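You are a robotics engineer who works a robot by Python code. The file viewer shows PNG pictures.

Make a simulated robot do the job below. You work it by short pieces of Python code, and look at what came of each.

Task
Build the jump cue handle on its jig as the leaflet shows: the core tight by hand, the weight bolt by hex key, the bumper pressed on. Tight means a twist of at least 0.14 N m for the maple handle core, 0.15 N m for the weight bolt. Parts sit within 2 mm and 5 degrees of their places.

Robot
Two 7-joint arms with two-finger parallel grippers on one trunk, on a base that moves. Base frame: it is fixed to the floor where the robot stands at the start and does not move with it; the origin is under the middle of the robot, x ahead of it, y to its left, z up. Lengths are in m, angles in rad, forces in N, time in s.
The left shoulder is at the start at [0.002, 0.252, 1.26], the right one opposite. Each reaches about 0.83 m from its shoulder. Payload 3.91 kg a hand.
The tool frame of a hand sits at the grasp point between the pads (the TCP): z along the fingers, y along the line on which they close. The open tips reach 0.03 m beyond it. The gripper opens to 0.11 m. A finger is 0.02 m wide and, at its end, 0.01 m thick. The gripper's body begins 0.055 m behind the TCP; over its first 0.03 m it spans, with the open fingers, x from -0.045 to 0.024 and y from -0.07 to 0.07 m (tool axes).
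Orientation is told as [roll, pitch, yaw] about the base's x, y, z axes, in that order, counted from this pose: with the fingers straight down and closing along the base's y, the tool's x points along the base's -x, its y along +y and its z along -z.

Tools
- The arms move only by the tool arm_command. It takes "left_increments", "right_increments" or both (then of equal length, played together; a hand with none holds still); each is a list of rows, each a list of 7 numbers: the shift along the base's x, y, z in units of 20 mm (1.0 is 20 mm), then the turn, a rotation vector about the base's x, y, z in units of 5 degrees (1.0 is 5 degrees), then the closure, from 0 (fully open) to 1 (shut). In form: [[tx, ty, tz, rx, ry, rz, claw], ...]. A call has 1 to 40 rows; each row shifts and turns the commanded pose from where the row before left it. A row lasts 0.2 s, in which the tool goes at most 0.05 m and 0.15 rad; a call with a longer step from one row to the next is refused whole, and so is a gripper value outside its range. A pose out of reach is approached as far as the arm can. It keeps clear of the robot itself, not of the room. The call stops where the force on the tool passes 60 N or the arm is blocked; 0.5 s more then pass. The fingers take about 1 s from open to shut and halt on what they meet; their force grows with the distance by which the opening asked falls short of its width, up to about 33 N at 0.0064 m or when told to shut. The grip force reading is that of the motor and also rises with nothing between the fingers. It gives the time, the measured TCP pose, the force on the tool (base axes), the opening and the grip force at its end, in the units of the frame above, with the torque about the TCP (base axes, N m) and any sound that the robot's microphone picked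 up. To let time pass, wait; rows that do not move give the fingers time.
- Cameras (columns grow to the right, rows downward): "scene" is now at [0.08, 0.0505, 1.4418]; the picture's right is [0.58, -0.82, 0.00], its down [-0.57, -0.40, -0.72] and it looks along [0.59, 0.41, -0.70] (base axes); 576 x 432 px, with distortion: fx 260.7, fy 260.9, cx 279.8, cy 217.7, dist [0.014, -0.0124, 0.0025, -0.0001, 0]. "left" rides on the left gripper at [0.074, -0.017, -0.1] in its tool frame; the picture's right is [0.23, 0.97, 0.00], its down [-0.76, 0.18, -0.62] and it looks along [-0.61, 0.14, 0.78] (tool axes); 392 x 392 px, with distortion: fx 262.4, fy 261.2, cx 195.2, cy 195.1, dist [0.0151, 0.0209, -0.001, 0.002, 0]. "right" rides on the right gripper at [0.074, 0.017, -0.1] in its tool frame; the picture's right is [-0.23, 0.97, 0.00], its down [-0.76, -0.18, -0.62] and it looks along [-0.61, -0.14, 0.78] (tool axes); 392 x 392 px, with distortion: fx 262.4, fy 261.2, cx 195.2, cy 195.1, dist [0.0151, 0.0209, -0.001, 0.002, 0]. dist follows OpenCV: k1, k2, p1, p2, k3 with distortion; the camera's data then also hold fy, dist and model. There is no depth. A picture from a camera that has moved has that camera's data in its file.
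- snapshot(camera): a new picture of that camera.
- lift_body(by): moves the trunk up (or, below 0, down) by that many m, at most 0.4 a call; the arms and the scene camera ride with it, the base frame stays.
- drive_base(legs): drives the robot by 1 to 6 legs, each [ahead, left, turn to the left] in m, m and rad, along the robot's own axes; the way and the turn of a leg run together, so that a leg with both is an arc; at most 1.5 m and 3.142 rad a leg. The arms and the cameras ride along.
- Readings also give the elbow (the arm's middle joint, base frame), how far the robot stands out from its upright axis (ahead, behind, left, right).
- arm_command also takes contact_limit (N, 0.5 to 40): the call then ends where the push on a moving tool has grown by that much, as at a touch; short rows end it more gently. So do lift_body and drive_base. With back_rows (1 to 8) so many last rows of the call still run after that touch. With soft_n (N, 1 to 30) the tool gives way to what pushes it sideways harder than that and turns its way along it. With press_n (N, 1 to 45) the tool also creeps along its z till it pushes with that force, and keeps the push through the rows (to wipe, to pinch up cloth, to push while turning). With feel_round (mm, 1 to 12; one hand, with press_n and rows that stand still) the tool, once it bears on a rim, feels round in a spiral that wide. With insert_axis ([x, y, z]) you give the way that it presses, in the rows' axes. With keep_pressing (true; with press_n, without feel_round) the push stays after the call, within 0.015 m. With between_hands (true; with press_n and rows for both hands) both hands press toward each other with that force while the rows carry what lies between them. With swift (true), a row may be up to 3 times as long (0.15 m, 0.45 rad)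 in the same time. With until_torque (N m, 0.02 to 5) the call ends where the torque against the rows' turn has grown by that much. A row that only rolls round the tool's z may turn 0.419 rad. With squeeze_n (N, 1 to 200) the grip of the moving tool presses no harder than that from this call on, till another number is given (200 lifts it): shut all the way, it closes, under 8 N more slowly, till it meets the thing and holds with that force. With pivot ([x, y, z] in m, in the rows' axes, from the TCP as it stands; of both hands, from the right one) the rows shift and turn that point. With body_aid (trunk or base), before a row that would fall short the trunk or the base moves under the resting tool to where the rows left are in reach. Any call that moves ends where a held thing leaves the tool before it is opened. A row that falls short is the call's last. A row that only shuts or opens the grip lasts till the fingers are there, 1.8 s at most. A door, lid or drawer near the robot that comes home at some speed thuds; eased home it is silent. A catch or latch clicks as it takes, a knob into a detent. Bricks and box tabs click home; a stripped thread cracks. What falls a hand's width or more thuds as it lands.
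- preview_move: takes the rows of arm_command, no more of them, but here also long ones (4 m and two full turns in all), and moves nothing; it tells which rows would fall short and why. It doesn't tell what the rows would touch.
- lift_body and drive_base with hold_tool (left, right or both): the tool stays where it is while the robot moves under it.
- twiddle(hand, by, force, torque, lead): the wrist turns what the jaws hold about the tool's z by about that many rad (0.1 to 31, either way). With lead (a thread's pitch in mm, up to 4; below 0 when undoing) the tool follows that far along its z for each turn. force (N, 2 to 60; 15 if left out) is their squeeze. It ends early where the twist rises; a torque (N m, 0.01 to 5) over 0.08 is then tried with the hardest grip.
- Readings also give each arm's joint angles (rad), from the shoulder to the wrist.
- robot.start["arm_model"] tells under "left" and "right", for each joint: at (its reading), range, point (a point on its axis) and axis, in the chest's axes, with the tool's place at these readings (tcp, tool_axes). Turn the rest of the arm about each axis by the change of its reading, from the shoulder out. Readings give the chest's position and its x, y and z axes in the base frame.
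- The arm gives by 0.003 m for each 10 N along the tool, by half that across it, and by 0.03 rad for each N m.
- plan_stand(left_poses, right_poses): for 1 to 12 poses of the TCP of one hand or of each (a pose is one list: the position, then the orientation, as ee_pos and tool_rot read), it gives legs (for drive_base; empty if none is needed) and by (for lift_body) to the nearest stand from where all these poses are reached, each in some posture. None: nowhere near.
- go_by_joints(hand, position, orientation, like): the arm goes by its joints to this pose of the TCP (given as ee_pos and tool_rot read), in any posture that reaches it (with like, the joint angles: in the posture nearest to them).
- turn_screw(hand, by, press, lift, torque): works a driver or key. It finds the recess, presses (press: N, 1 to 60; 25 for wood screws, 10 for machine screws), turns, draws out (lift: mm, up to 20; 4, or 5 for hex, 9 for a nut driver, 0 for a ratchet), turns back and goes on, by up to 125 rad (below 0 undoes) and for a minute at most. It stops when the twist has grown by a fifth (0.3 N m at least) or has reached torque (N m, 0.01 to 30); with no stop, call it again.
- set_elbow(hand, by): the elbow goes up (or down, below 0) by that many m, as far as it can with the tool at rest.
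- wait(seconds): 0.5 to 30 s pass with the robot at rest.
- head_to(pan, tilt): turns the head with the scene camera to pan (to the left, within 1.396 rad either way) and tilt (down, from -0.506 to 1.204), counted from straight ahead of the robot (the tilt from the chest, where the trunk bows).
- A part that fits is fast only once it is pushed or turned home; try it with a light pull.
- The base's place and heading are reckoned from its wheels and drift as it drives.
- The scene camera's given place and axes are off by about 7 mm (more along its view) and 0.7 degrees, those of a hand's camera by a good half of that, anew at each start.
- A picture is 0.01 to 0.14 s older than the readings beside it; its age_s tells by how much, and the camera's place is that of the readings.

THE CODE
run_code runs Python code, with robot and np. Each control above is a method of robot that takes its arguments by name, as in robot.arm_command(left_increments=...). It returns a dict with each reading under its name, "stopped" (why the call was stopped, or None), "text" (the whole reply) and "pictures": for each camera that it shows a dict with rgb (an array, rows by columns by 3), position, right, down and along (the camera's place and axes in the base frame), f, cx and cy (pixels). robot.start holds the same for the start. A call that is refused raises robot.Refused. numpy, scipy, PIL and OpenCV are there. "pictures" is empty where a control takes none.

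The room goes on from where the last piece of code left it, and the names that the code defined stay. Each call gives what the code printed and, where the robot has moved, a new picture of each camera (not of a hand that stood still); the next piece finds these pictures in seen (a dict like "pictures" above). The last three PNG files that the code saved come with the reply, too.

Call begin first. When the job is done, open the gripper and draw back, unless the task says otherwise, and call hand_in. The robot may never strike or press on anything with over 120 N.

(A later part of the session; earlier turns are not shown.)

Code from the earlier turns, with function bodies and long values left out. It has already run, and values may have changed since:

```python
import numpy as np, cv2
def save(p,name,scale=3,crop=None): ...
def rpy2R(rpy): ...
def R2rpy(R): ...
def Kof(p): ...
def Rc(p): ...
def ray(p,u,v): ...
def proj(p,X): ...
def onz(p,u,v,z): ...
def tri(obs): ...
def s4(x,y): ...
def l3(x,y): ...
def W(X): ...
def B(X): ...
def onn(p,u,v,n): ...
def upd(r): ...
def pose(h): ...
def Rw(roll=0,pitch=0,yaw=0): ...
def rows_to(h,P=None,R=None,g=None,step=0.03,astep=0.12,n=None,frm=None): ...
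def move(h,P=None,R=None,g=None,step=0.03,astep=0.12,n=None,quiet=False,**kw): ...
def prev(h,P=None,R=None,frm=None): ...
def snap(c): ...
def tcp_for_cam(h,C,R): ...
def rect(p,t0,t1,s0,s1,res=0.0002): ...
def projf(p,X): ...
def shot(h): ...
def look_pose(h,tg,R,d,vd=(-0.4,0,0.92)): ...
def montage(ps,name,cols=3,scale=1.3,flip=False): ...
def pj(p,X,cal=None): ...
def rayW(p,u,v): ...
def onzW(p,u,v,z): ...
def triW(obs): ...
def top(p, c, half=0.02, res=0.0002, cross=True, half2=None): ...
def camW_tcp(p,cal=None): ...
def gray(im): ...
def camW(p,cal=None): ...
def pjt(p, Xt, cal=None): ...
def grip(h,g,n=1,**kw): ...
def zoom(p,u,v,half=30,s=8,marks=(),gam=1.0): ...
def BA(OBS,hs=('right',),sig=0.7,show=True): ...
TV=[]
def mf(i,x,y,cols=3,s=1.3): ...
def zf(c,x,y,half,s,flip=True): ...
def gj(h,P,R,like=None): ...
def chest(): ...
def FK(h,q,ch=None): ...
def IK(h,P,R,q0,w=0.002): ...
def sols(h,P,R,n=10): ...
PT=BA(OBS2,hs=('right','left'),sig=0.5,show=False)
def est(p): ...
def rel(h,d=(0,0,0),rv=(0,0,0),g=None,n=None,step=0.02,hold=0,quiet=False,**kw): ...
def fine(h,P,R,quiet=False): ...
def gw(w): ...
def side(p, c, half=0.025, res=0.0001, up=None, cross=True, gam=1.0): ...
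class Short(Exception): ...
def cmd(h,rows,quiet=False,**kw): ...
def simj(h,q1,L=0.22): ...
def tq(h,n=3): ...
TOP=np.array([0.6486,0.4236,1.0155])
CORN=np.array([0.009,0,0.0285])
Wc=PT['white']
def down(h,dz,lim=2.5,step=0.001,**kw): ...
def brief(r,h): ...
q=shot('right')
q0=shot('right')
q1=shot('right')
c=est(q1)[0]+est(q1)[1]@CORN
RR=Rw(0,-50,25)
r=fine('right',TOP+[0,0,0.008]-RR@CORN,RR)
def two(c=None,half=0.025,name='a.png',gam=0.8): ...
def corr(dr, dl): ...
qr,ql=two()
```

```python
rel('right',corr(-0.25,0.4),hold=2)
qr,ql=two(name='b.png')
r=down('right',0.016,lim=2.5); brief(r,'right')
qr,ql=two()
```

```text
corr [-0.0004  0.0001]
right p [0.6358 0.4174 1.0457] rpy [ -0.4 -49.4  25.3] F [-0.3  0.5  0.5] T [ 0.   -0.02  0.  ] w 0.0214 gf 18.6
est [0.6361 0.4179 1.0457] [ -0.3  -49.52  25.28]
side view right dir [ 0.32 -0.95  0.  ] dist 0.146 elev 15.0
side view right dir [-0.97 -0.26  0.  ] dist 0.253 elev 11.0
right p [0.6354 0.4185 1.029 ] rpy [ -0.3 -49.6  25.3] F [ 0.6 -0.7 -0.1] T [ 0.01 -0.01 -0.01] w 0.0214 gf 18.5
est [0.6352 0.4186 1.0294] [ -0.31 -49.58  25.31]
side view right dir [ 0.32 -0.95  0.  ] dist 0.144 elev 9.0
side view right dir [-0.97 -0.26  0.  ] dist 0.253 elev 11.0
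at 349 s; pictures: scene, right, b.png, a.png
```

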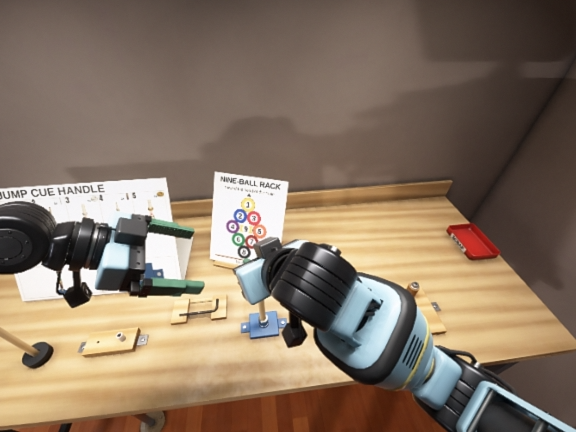

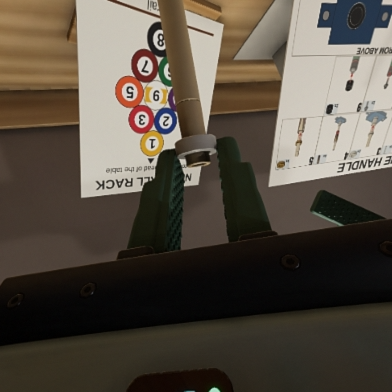

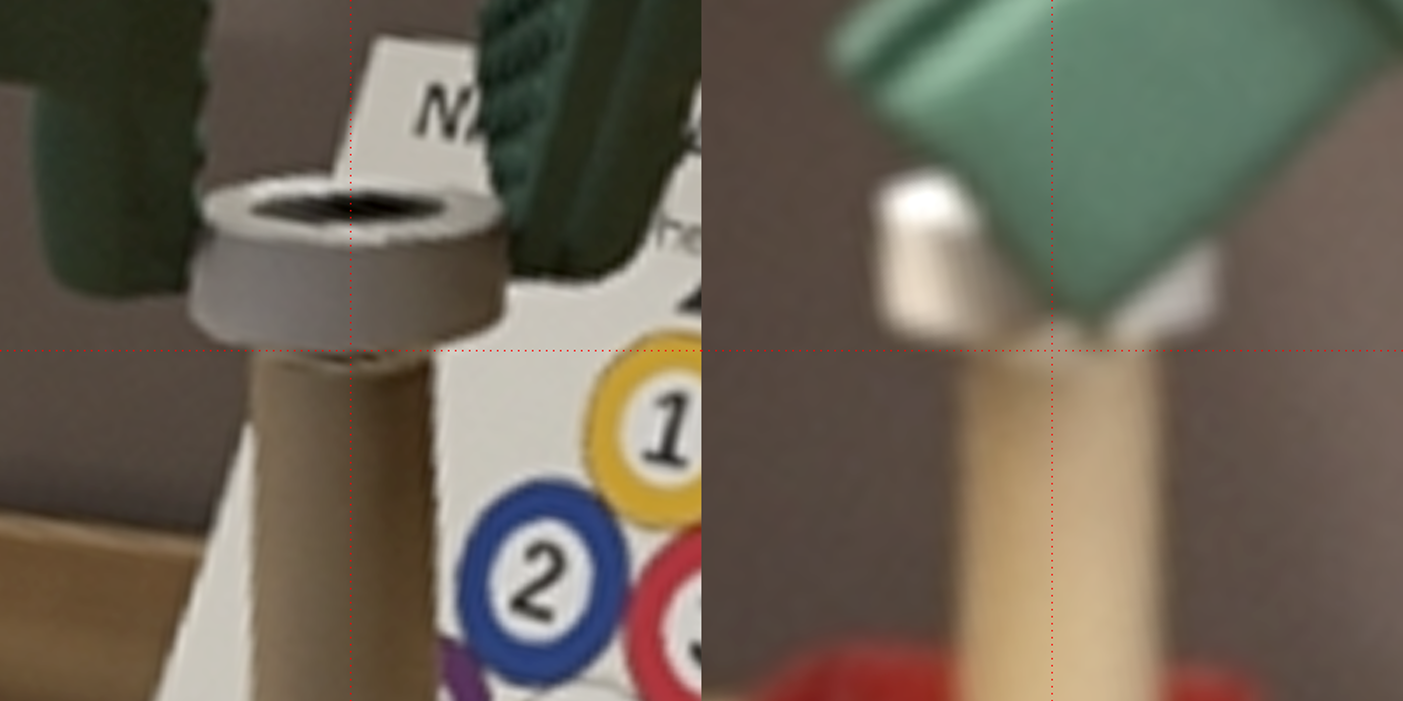

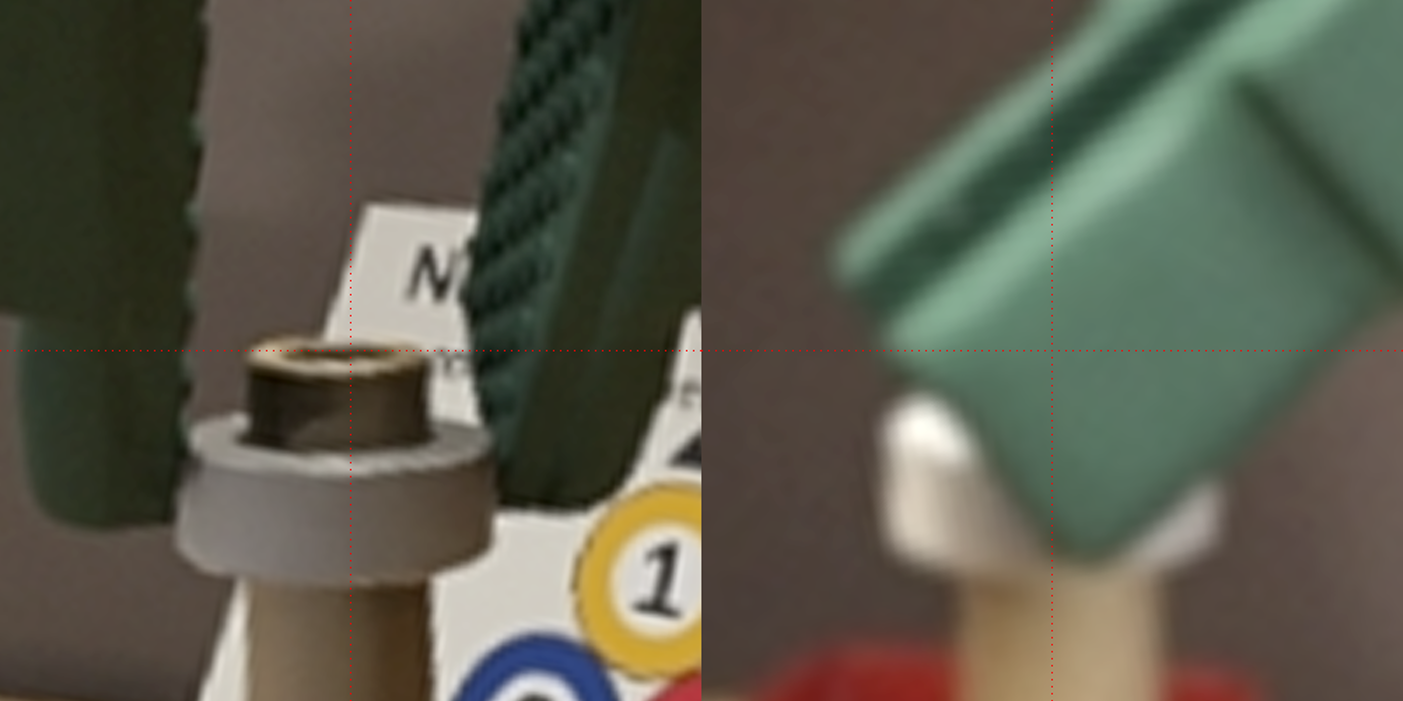

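```python
def slide(h,total,seg=0.03,lim=4,step=0.004):
    done=0
    while done<total-1e-6:
        d=min(seg,total-done); z0=pose(h)[0][2]
        r=rel(h,[0,0,-d],step=step,contact_limit=lim,hold=0,quiet=True)
        st=r['stopped']
        r=upd(robot.wait(seconds=0.5)); F=W(r[h+'_force'])
        print('  ',pose(h)[0],'F',F.round(1),'w',r[h+'_width'],'elbow',W(r[h+'_elbow']).round(2))
        if st: return r
        done+=d
        if np.linalg.norm(F[:2])>1.2: rel(h,[F[0]*0.00018,F[1]*0.00018,0],hold=1,quiet=True)
    return r
r=slide('right',0.19)
qr=shot('right'); montage([side(qr,[TOP[0],TOP[1],0.80],0.035,gam=0.8)],'a.png',1,1)
```

```text
[0.6355 0.4178 0.9986] F [-0.5 -0.  -0.4] w 0.0214 elbow [0.41 0.13 0.93]
   [0.6353 0.4169 0.9688] F [0.  0.3 0.1] w 0.0214 elbow [0.39 0.12 0.92]
   [0.635  0.4175 0.9391] F [-0.9 -1.9  1. ] w 0.0214 elbow [0.38 0.11 0.92]
   [0.6351 0.4174 0.907 ] F [0.5 0.3 0. ] w 0.0214 elbow [0.37 0.11 0.91]
   [0.6345 0.4182 0.8767] F [-0.3  0.1  0.1] w 0.0214 elbow [0.35 0.1  0.91]
   [0.6356 0.4183 0.847 ] F [0.6 0.3 1. ] w 0.0214 elbow [0.35 0.1  0.91]
   [0.6353 0.4178 0.8371] F [-0.8 -0.1 -0.4] w 0.0214 elbow [0.34 0.1  0.9 ]
side view right dir [ 0.32 -0.95  0.  ] dist 0.149 elev 18.0
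at 366 s; pictures: scene, right, a.png
```

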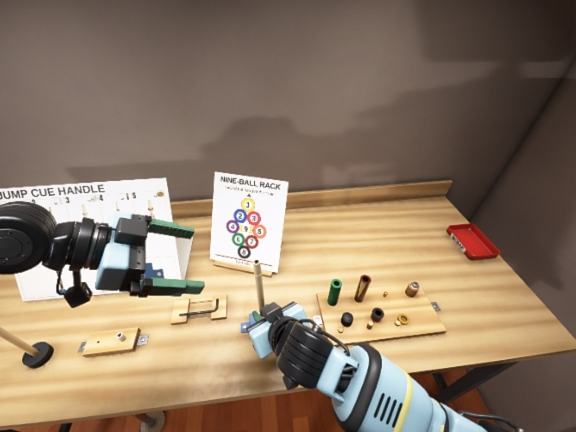

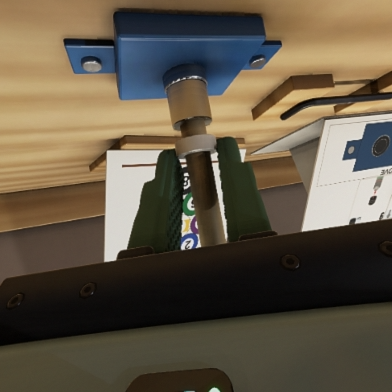

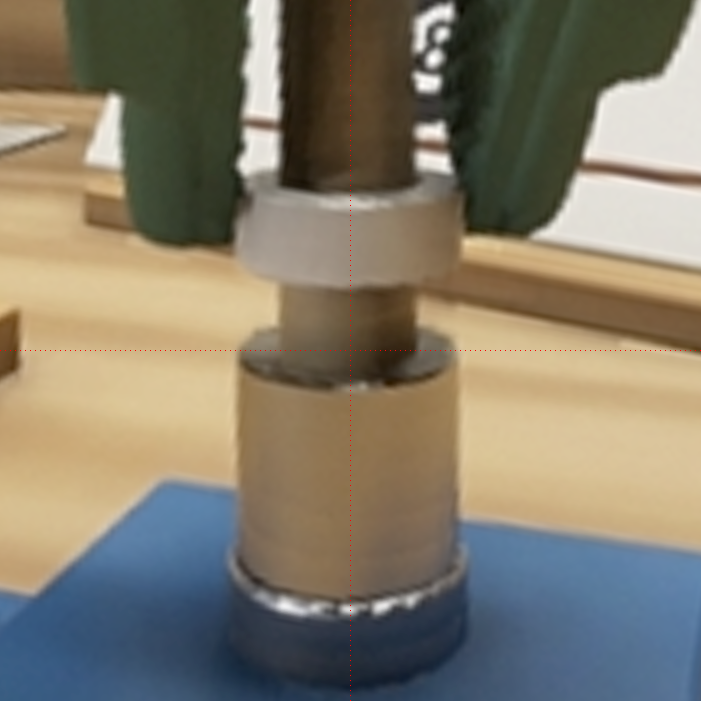

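```python
r=down('right',0.013,lim=4); 
r=upd(robot.wait(seconds=0.5)); brief(r,'right')
qa=shot('right')
grip('right',gw(0.045))
rel('right',RR[:,2]*-0.012+np.array([-0.025*0.906,-0.025*0.423,0]),hold=1)
qr=shot('right'); montage([side(q,[TOP[0],TOP[1],0.80],0.035,gam=0.8) for q in (qa,qr)],'a.png',2,1)
```

```text
right p [0.6348 0.4168 0.8273] rpy [ -0.3 -49.7  25.3] F [ 0.6 -0.   0.4] T [0.   0.   0.01] w 0.0214 gf 18.5
    stopped in row 12 (right hand): the force on the tool changed by as much as was asked
right p [0.6349 0.4169 0.8274] rpy [ -0.3 -49.7  25.3] F [0.  0.4 0.8] T [-0.    0.04 -0.03] w 0.0214 gf 18.2
right p [0.6349 0.4169 0.8274] rpy [ -0.3 -49.7  25.3] F [0.9 0.3 0.4] T [ 0.01 -0.    0.04] w 0.0455 gf 0.1
right p [0.6046 0.4031 0.8365] rpy [ -0.3 -49.7  25.3] F [ 0.  -0.5 -0.1] T [0. 0. 0.] w 0.0455 gf 0.1
side view right dir [ 0.32 -0.95  0.  ] dist 0.147 elev 14.0
side view right dir [ 0.34 -0.94  0.  ] dist 0.181 elev 14.0
at 371 s; pictures: scene, right, a.png
```

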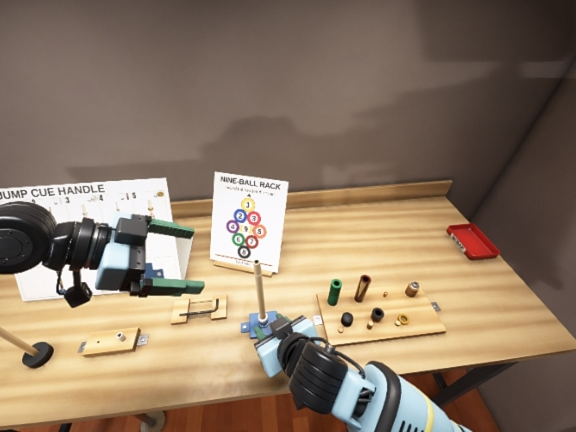

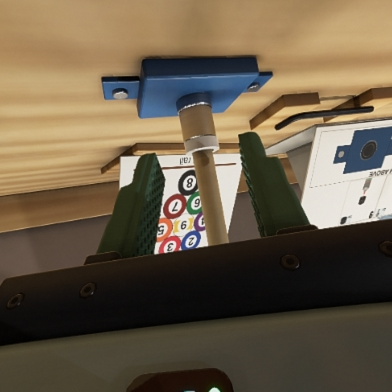

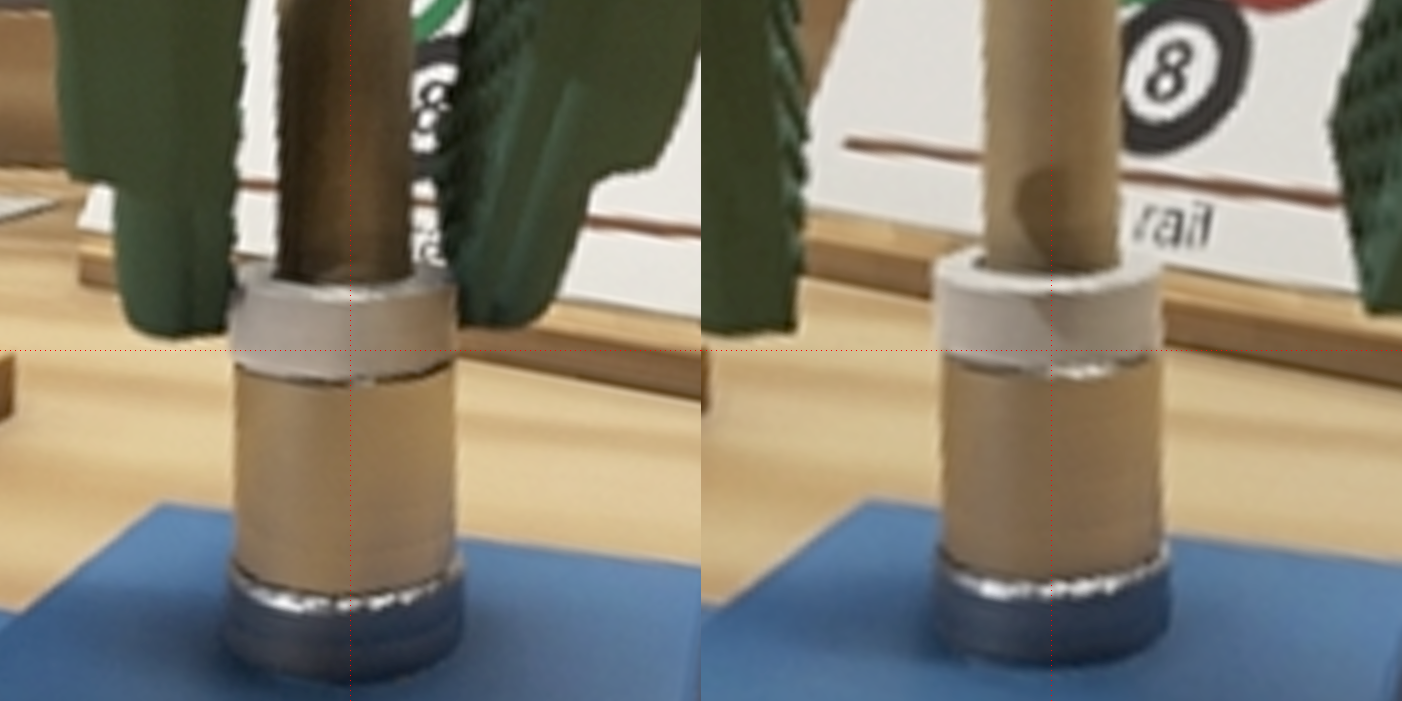

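```python
move('right',[0.58,0.36,0.90],RR,quiet=True)
SV=[]
for P,R in [([0.63,0.25,0.94],Rw(0,-25,-25)),([0.66,0.20,0.95],Rw(0,0,0)),([0.625,0.15,0.89],Rw(0,-45,25))]:
    r=move('right',P,R); SV.append(shot('right')); print(r['right_joint angles'])
BR=np.array([0.687,0.173,0.865]); GN=PT['green']
montage([top(p,c,0.02,0.0001) for c in (BR,GN) for p in SV],'a.png',3,1)
montage(SV,'b.png',3,1.3,flip=True)
```

```text
right p [0.6288 0.2508 0.9397] rpy [  0.1 -25.4 -25.2] F [ 0.5  0.9 -0.3] T [ 0.02 -0.01 -0.01] w 0.0455 gf 0.0
[1.637, 0.67, -1.637, 2.149, 0.878, -1.651, 1.93]
right p [0.6616 0.1993 0.9493] rpy [0.3 0.3 0.3] F [-0.6 -0.8  0.5] T [ 0.03 -0.01  0.02] w 0.0455 gf 0.0
[1.705, 0.794, -1.562, 1.838, 1.431, -1.489, 1.042]
right p [0.6242 0.1513 0.8897] rpy [ -0.2 -45.5  25. ] F [-0.2  0.3 -1.3] T [ 0.02  0.02 -0.01] w 0.0455 gf 0.0
[1.304, 1.26, -1.611, 2.232, 0.321, -0.684, 1.079]
at 380 s; pictures: scene, right, a.png, b.png
```

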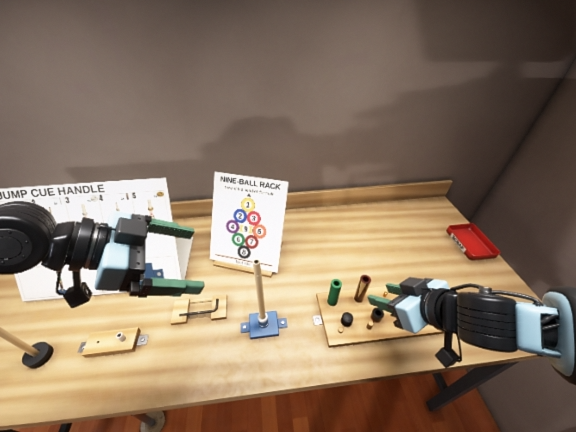

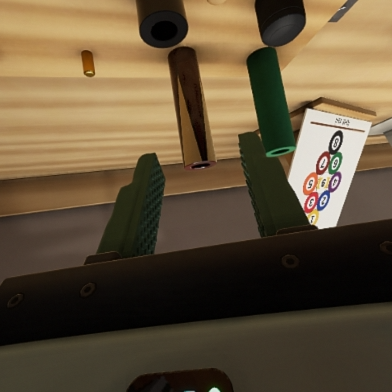

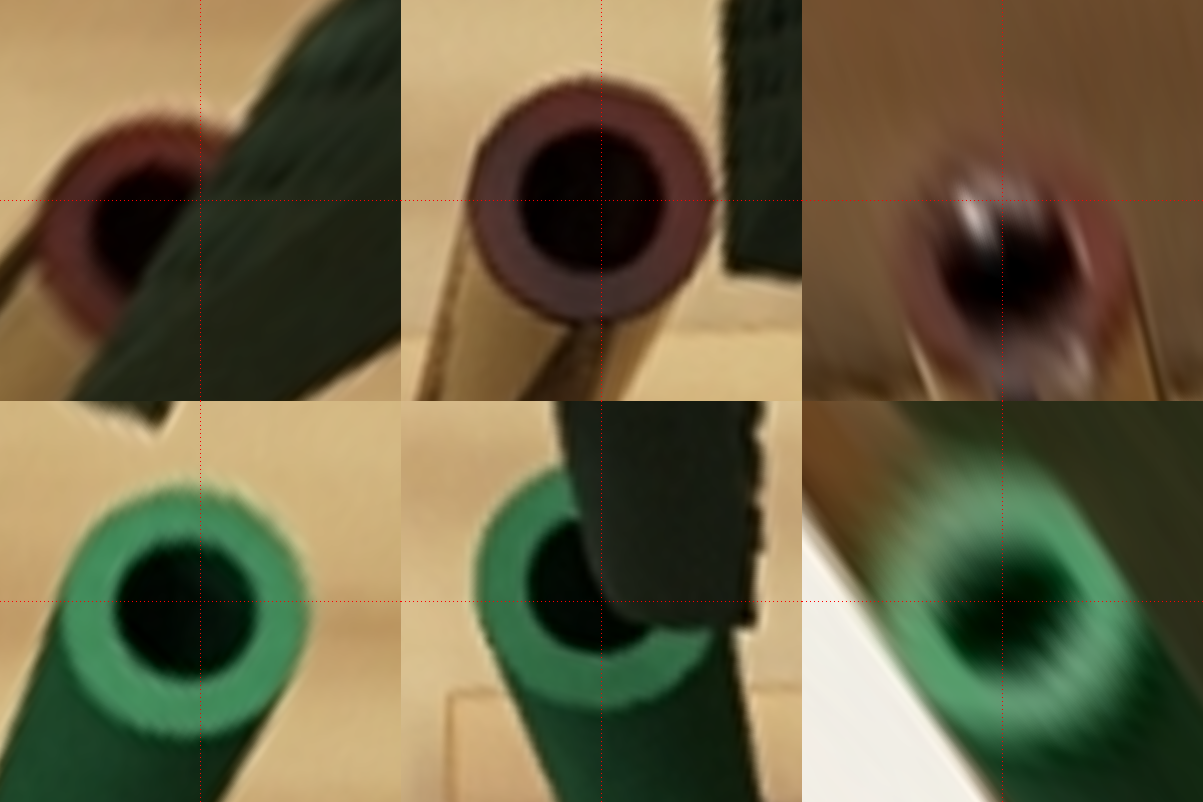

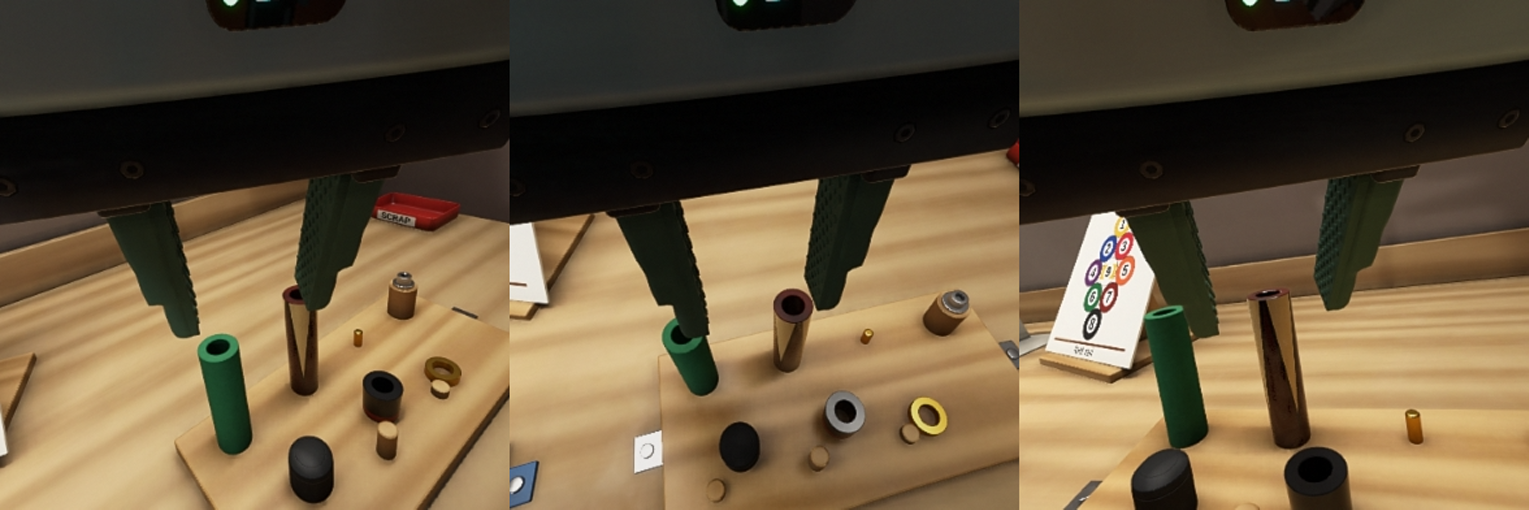

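```python
def fromtop(p,c,x,y,half=0.02,res=0.0001):
    return (p,*pj(p,[c[0]+half-y*res,c[1]+half-x*res,c[2]])[0])
BR2,e=triW([fromtop(p,BR,*xy) for p,xy in zip(SV,[(160,238),(191,200),(210,250)])]+[(TV[1],*mf(1,735,208))]); print(BR2,e)
GN2,e=triW([fromtop(p,GN,*xy) for p,xy in zip(SV,[(186,208),(197,183),(206,200)])]); print(GN2,e)
BR=BR2;GN=GN2
GP=np.array([0,0,0.018])
G=np.array([BR[0],BR[1],0.838])
move('right',G-RR@GP-0.04*RR[:,2],RR,g=gw(0.045),quiet=True)
fine('right',G-RR@GP,RR)
q=shot('right'); print(est(q)[0]+est(q)[1]@GP, np.degrees(R2rpy(est(q)[1])))
montage([side(q,G,0.03,up=0.04,gam=0.8)],'a.png',1,1)
```

```text
[0.6872 0.174  0.8632] [1.37, 0.77, 0.56, 0.56]
[0.6863 0.2438 0.8578] [0.94, 0.58, 0.47]
right p [0.6738 0.1675 0.8489] rpy [ -0.1 -49.6  25. ] F [ 0.3  0.1 -0.5] T [ 0.04 -0.03 -0.02] w 0.0455 gf 0.0
[0.6865 0.1734 0.8372] [ -0.0622 -49.6054  24.9629]
side view right dir [ 0.32 -0.95  0.  ] dist 0.143 elev 8.0
at 382 s; pictures: scene, right, a.png
```

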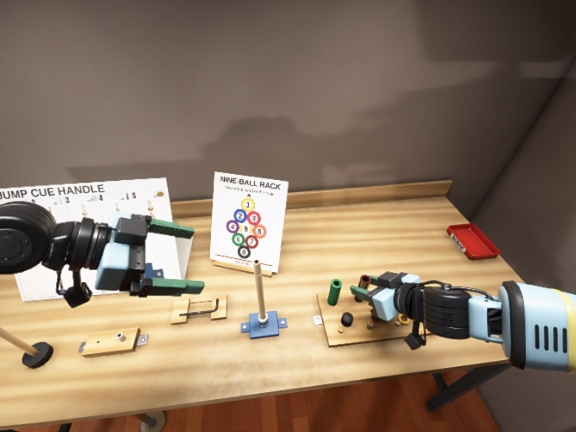

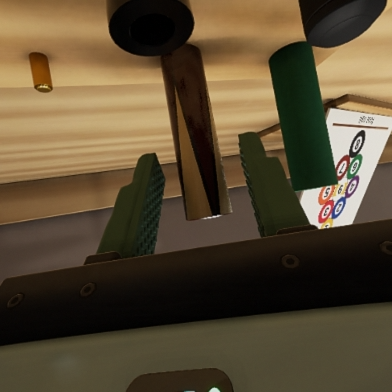

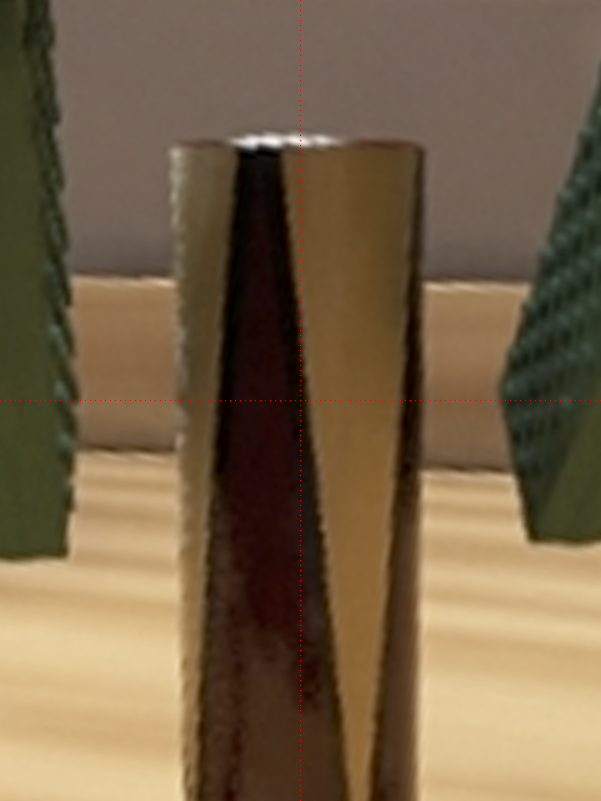

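```python
rel('right',[0.0005,0.0005,0.0005],g=gw(0.032),hold=2,quiet=True)
grip('right',1,squeeze_n=8)
r=grip('right',1,n=2,squeeze_n=20)
q0=shot('right'); g0=est(q0)[0]+est(q0)[1]@GP; print(g0,np.degrees(R2rpy(est(q0)[1])))
r=rel('right',[0,0,0.08],step=0.005,contact_limit=6,hold=2)
q1=shot('right'); g1=est(q1)[0]+est(q1)[1]@GP
montage([side(q0,g0-[0,0,0.02],0.03,up=0.055,res=0.00015,gam=0.8),side(q1,g1-[0,0,0.02],0.03,up=0.055,res=0.00015,gam=0.8)],'a.png',2,1)
```

```text
right p [0.6737 0.1683 0.8498] rpy [ -0.3 -49.9  25.2] F [-0.6 -0.6  1. ] T [ 0.    0.01 -0.03] w 0.0243 gf 9.2
right p [0.6737 0.1683 0.8497] rpy [ -0.3 -49.9  25.2] F [-0.2  0.9 -0.1] T [ 0.03 -0.01 -0.02] w 0.0235 gf 18.8
[0.6867 0.1744 0.8386] [ -0.2573 -49.9309  25.1393]
right p [0.6746 0.1691 0.9293] rpy [ -0.3 -49.9  25.2] F [ 0.5 -0.3 -0.7] T [ 0.01 -0.01  0.03] w 0.0235 gf 18.7
side view right dir [ 0.32 -0.95  0.  ] dist 0.147 elev 15.0
side view right dir [ 0.32 -0.95  0.  ] dist 0.147 elev 15.0
at 389 s; pictures: scene, right, a.png
```

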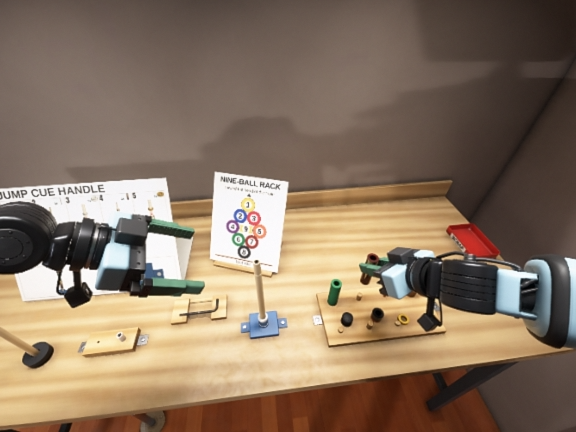

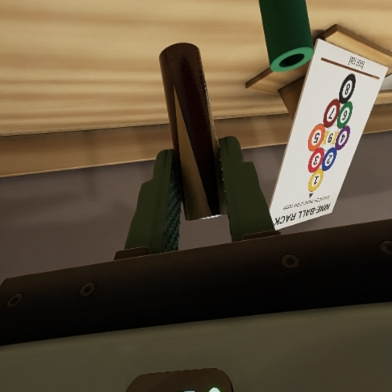

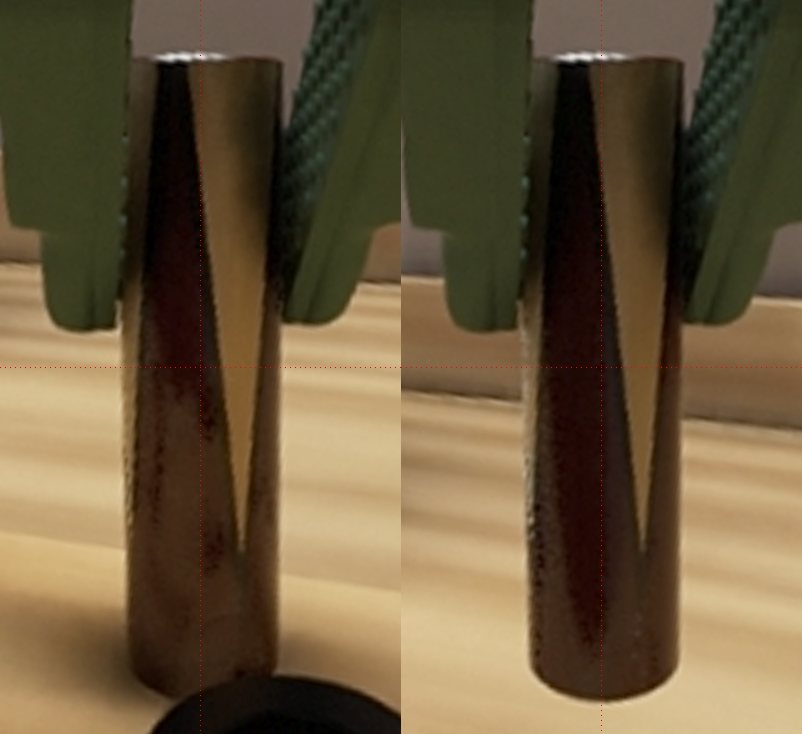

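```python
r=move('right',[0.665,0.20,0.98],RR); print(r['right_joint angles'])
r=move('right',[0.645,0.31,1.03],RR); print(r['right_joint angles'])
r=move('right',[0.635,0.35,1.115],RR); print(r['right_joint angles'])
r=move('right',TOP+[0,0,0.064+0.018]-RR@GP,RR,quiet=True)
r=fine('right',TOP+[0,0,0.064+0.006]-RR@GP,RR); print(r['right_joint angles'])
def two(c=None,half=0.025,name='a.png',gam=0.8,up=None,s=1.4):
    c=TOP if c is None else np.array(c)
    qr=shot('right'); ql=shot('left'); print('est',est(qr)[0],np.degrees(R2rpy(est(qr)[1])).round(2))
    montage([side(qr,c,half,gam=gam,up=up),side(ql,c,half,gam=gam,up=up)],name,2,s); return qr,ql
qr,ql=two(TOP+[0,0,0.015],up=0.04)
```

```text
right p [0.6636 0.1997 0.9802] rpy [ -0.3 -49.9  25.2] F [ 0.1 -0.6  0.1] T [-0.01  0.    0.  ] w 0.0235 gf 18.7
[1.522, 1.155, -1.569, 2.288, 0.508, -0.848, 1.056]
right p [0.6449 0.3092 1.0312] rpy [  0.2 -50.3  25.2] F [-0.   0.4 -0.4] T [-0.02 -0.   -0.01] w 0.0235 gf 18.2
[1.634, 0.829, -1.524, 2.368, 0.548, -1.222, 1.23]
right p [0.6359 0.351  1.1152] rpy [  0.1 -49.4  24.9] F [-0.1 -0.9 -0.6] T [-0.04  0.03 -0.01] w 0.0235 gf 18.5
[1.806, 0.661, -1.403, 2.36, 0.799, -1.422, 1.269]
right p [0.6359 0.4185 1.0975] rpy [ -0.3 -50.   25.3] F [-0.6 -0.3  0. ] T [-0.03 -0.03 -0.02] w 0.0235 gf 18.0
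[1.775, 0.431, -1.456, 2.244, 0.691, -1.494, 1.353]
est [0.6361 0.4188 1.097 ] [ -0.29 -50.04  25.22]
side view right dir [ 0.31 -0.95  0.  ] dist 0.159 elev 28.0
side view right dir [-0.97 -0.26  0.  ] dist 0.251 elev 8.0
at 394 s; pictures: scene, right, a.png
```

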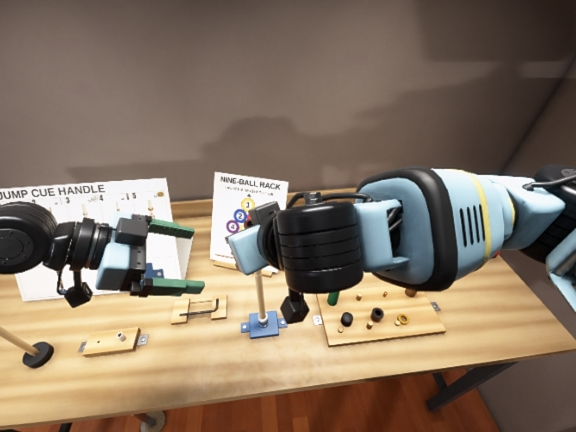

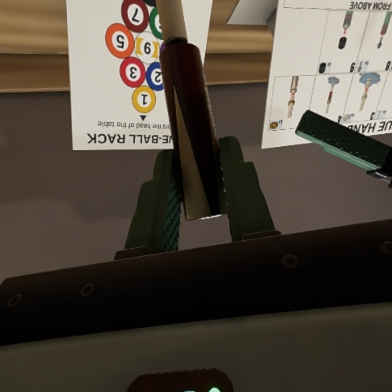

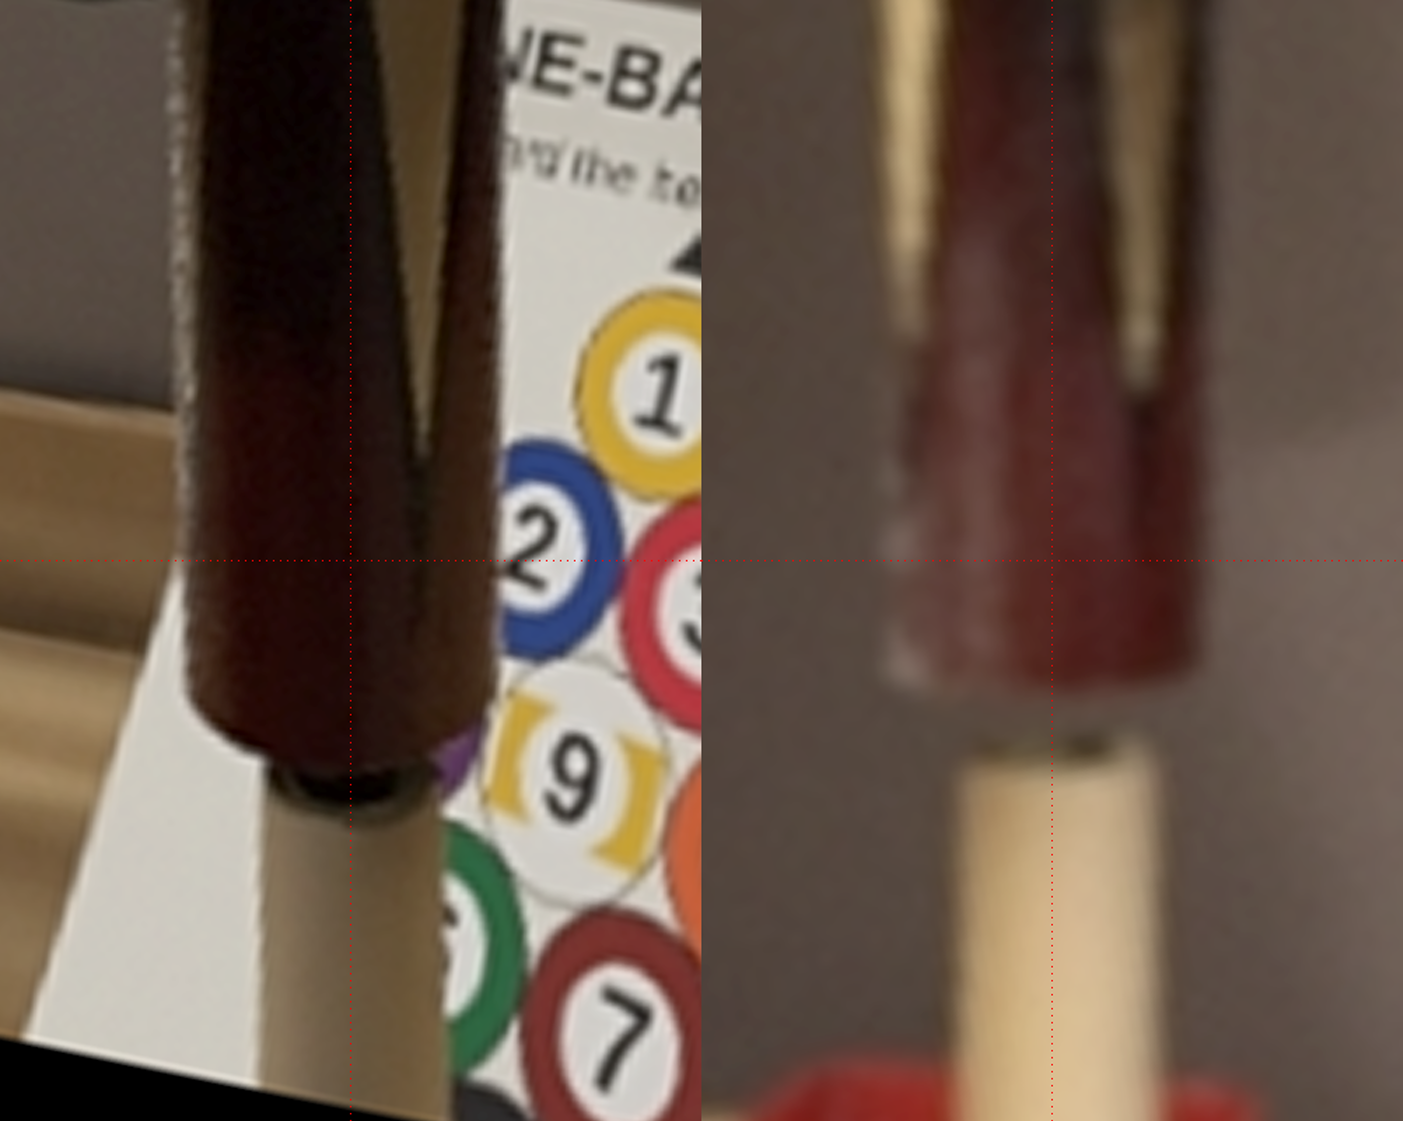

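```python
rel('right',corr(0.8,1.15)+[0,0,-0.003],hold=3)
qr,ql=two(TOP+[0,0,0.005],up=0.018)
```

```text
corr [-0.0009 -0.0011]
right p [0.6342 0.4183 1.095 ] rpy [ -0.5 -50.   25.2] F [-0.7 -0.5 -1.2] T [ 0.01  0.01 -0.01] w 0.0235 gf 17.9
est [0.6346 0.4182 1.0946] [ -0.38 -49.97  25.2 ]
side view right dir [ 0.31 -0.95  0.  ] dist 0.164 elev 30.0
side view right dir [-0.97 -0.26  0.  ] dist 0.252 elev 10.0
at 395 s; pictures: scene, right, a.png
```

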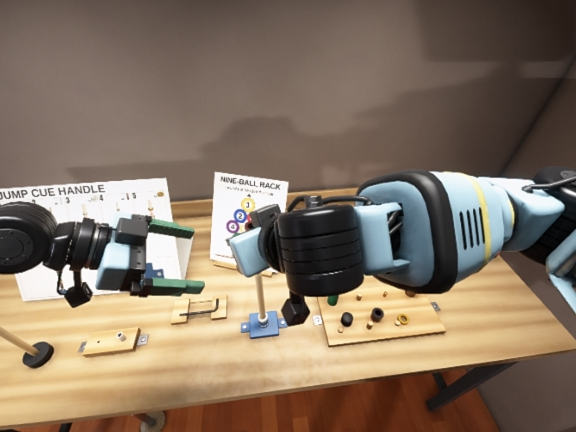

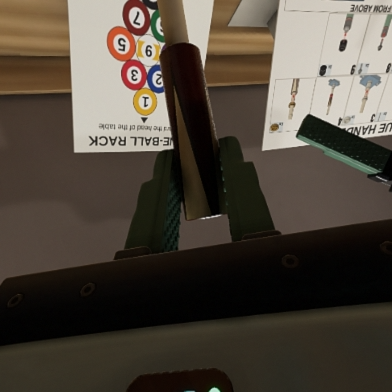

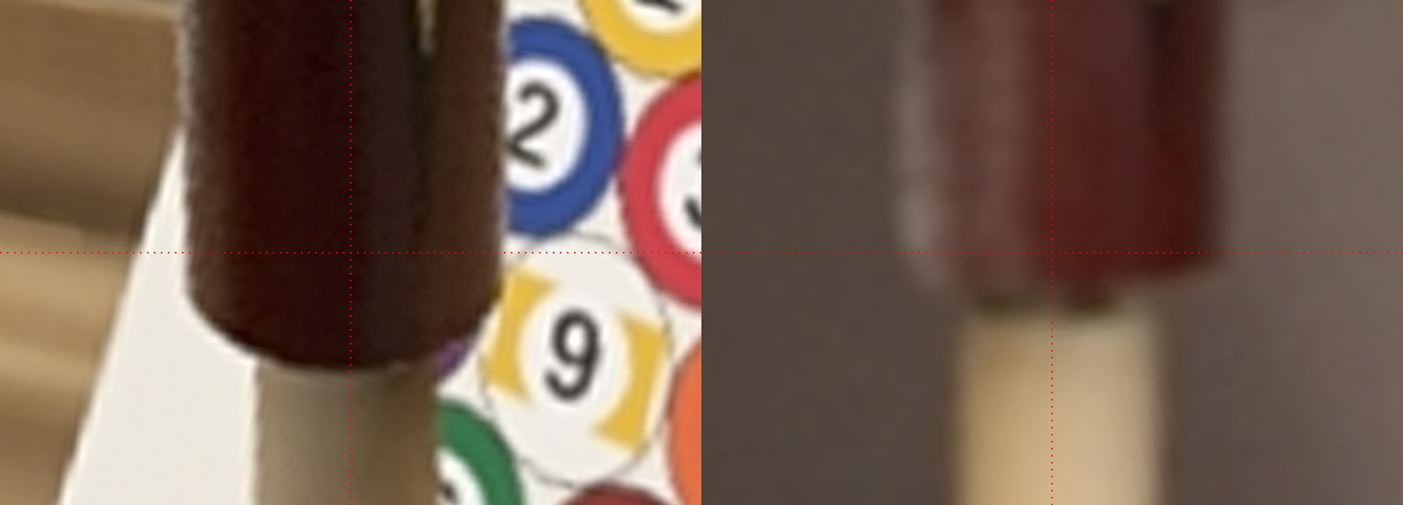

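```python
r=down('right',0.012,lim=2.5); brief(r,'right')
if not r['stopped']:
    r=slide('right',0.188)
qr=shot('right'); montage([side(qr,[TOP[0],TOP[1],0.82],0.035,gam=0.8)],'a.png',1,1)
```

```text
right p [0.6355 0.4167 1.0809] rpy [ -0.3 -50.   25.2] F [ 0.4  0.5 -0.1] T [-0.02 -0.06 -0.01] w 0.0235 gf 18.8
   [0.6345 0.4186 1.0505] F [ 0.9 -0.3  0. ] w 0.0235 elbow [0.54 0.05 1.16]
   [0.6356 0.418  1.0197] F [1.  0.2 0.4] w 0.0235 elbow [0.54 0.05 1.14]
   [0.6354 0.417  0.9908] F [ 2.2  1.1 -0.2] w 0.0235 elbow [0.53 0.05 1.12]
   [0.6345 0.4168 0.9608] F [2.1 1.3 0.6] w 0.0235 elbow [0.53 0.05 1.11]
   [0.6372 0.4176 0.93  ] F [ 0.3 -0.4 -0.2] w 0.0235 elbow [0.52 0.05 1.09]
   [0.6355 0.4177 0.8999] F [ 0.3  0.1 -0.9] w 0.0235 elbow [0.52 0.05 1.08]
   [0.6364 0.4183 0.8919] F [-0.7 -0.2 -0.3] w 0.0235 elbow [0.51 0.05 1.07]
side view right dir [ 0.31 -0.95  0.  ] dist 0.162 elev 29.0
at 416 s; pictures: scene, right, a.png
```

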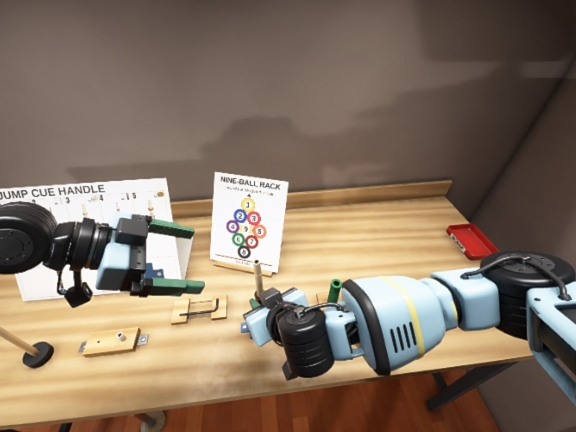

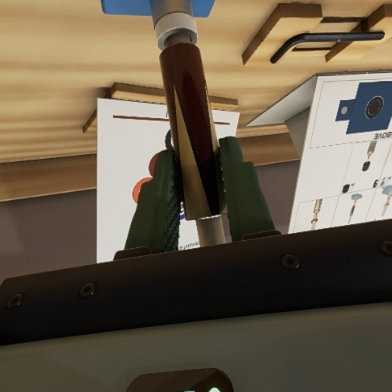

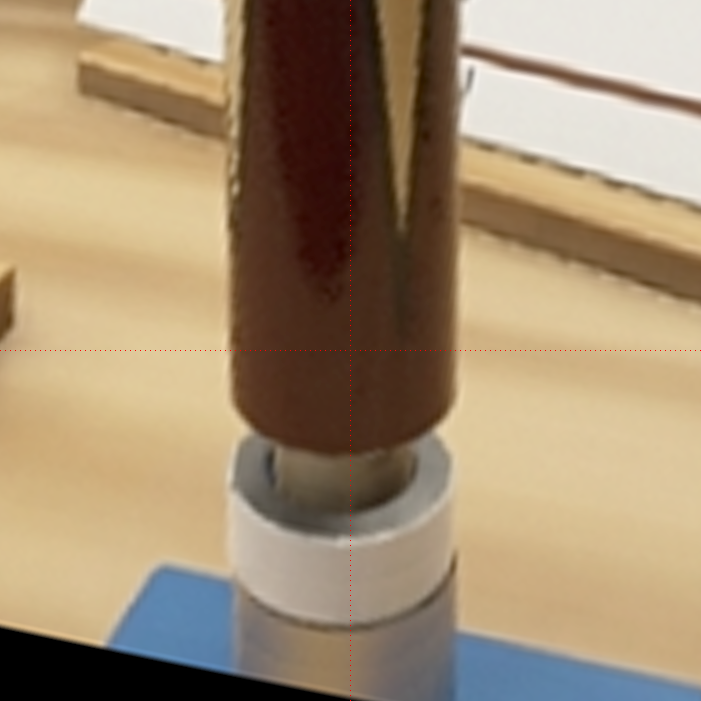

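```python
r=down('right',0.013,lim=4)
grip('right',gw(0.045),quiet=True)
rel('right',[-0.04*0.906,-0.04*0.423,0.0],hold=1,quiet=True)
qa=shot('right')
move('right',[0.58,0.33,0.90],RR,quiet=True)
Rg=Rw(0,-50,-40); Bc=PT['brass']
r=move('right',[0.60,0.11,0.89],Rw(0,-50,-25),g=gw(0.04)); print(r['right_joint angles'])
r=move('right',np.array([Bc[0],Bc[1],0.82])-Rg@CORN,Rg,quiet=True)
r=fine('right',np.array([Bc[0],Bc[1],0.792])-Rg@CORN,Rg); print(r['right_joint angles'])
q=shot('right'); print(est(q)[0]+est(q)[1]@CORN)
montage([side(qa,[TOP[0],TOP[1],0.815],0.03,gam=0.8),side(q,Bc,0.03,gam=0.8)],'a.png',2,1)
```

```text
right p [0.6356 0.4188 0.8836] rpy [ -0.3 -50.   25.2] F [ 0.3 -0.   0.6] T [ 0.02  0.02 -0.02] w 0.0235 gf 18.0
    stopped in row 11 (right hand): the force on the tool changed by as much as was asked
right p [0.5996 0.1082 0.8894] rpy [  0.6 -49.8 -25.5] F [0.6 0.2 0. ] T [-0.01 -0.02 -0.01] w 0.0394 gf 0.2
[1.258, 1.073, -1.677, 2.325, 0.052, -1.571, 1.902]
right p [0.6079 0.0944 0.8167] rpy [ -0.2 -50.2 -39.6] F [ 1.  -0.3  0.2] T [-0.01  0.04 -0.01] w 0.0394 gf 0.2
[1.168, 0.906, -1.689, 2.054, 0.058, -1.66, 2.115]
[0.6204 0.0848 0.792 ]
side view right dir [ 0.35 -0.94  0.  ] dist 0.196 elev 23.0
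side view right dir [-0.71 -0.7   0.  ] dist 0.15 elev 17.0
at 425 s; pictures: scene, right, a.png
```

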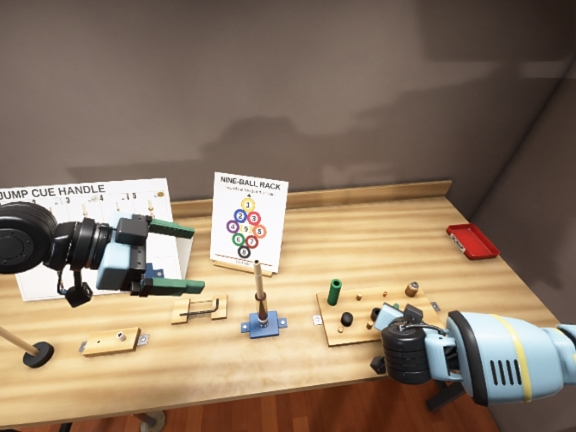

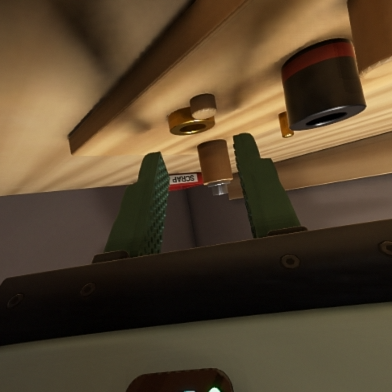

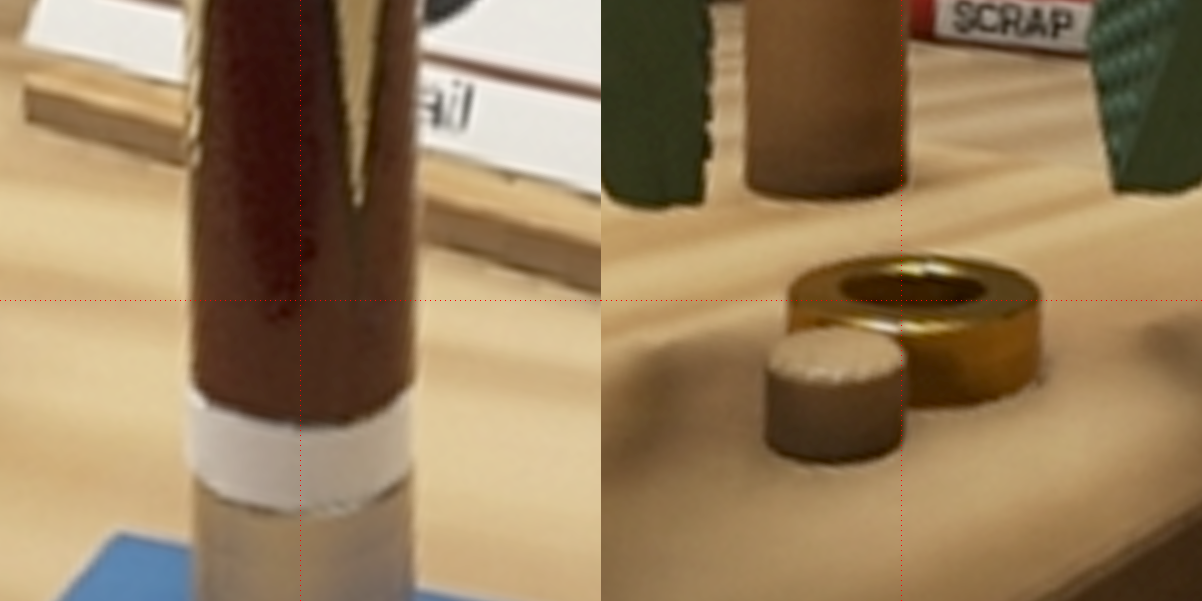

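```python
rel('right',[0.0004,-0.0008,-0.010],g=gw(0.036),hold=1,quiet=True)
r=down('right',0.011)
q=shot('right'); print('corner',est(q)[0]+est(q)[1]@CORN)
rel('right',[0,0,0.0008],hold=3)
grip('right',1,squeeze_n=8)
r=grip('right',1,n=2,squeeze_n=20)
q0=shot('right'); print('corner',est(q0)[0]+est(q0)[1]@CORN)
rel('right',[0,0,0.04],step=0.006,hold=2)
q1=shot('right'); c=est(q1)[0]+est(q1)[1]@CORN
montage([side(q0,Bc,0.03),side(q1,c+[0,0,0.006],0.03)],'a.png',2,1)
```

```text
right p [0.6101 0.0932 0.8004] rpy [ -0.2 -50.2 -39.6] F [-0.5 -0.7  0.4] T [ 0.01 -0.04 -0.02] w 0.0356 gf 0.1
    stopped in row 9 (right hand): the force on the tool changed by as much as was asked
corner [0.6222 0.0836 0.7762]
right p [0.6103 0.0931 0.8005] rpy [ -0.2 -50.2 -39.6] F [-0.6  0.2 -0.1] T [ 0.04  0.01 -0.02] w 0.0356 gf 0.0
right p [0.6094 0.0944 0.8022] rpy [ -0.1 -49.7 -39.7] F [-0.7  0.3  0.2] T [0.01 0.03 0.  ] w 0.0247 gf 9.5
right p [0.6095 0.0945 0.8022] rpy [ -0.1 -49.7 -39.7] F [-0.3  0.5 -0.5] T [-0.01  0.    0.01] w 0.0241 gf 18.7
corner [0.6219 0.0836 0.7768]
right p [0.6109 0.0935 0.843 ] rpy [ -0.1 -49.7 -39.7] F [-0.5 -0.8 -0.5] T [-0.04  0.    0.01] w 0.0241 gf 19.2
side view right dir [-0.71 -0.7   0.  ] dist 0.145 elev 12.0
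side view right dir [-0.72 -0.7   0.  ] dist 0.146 elev 11.0
at 432 s; pictures: scene, right, a.png
```

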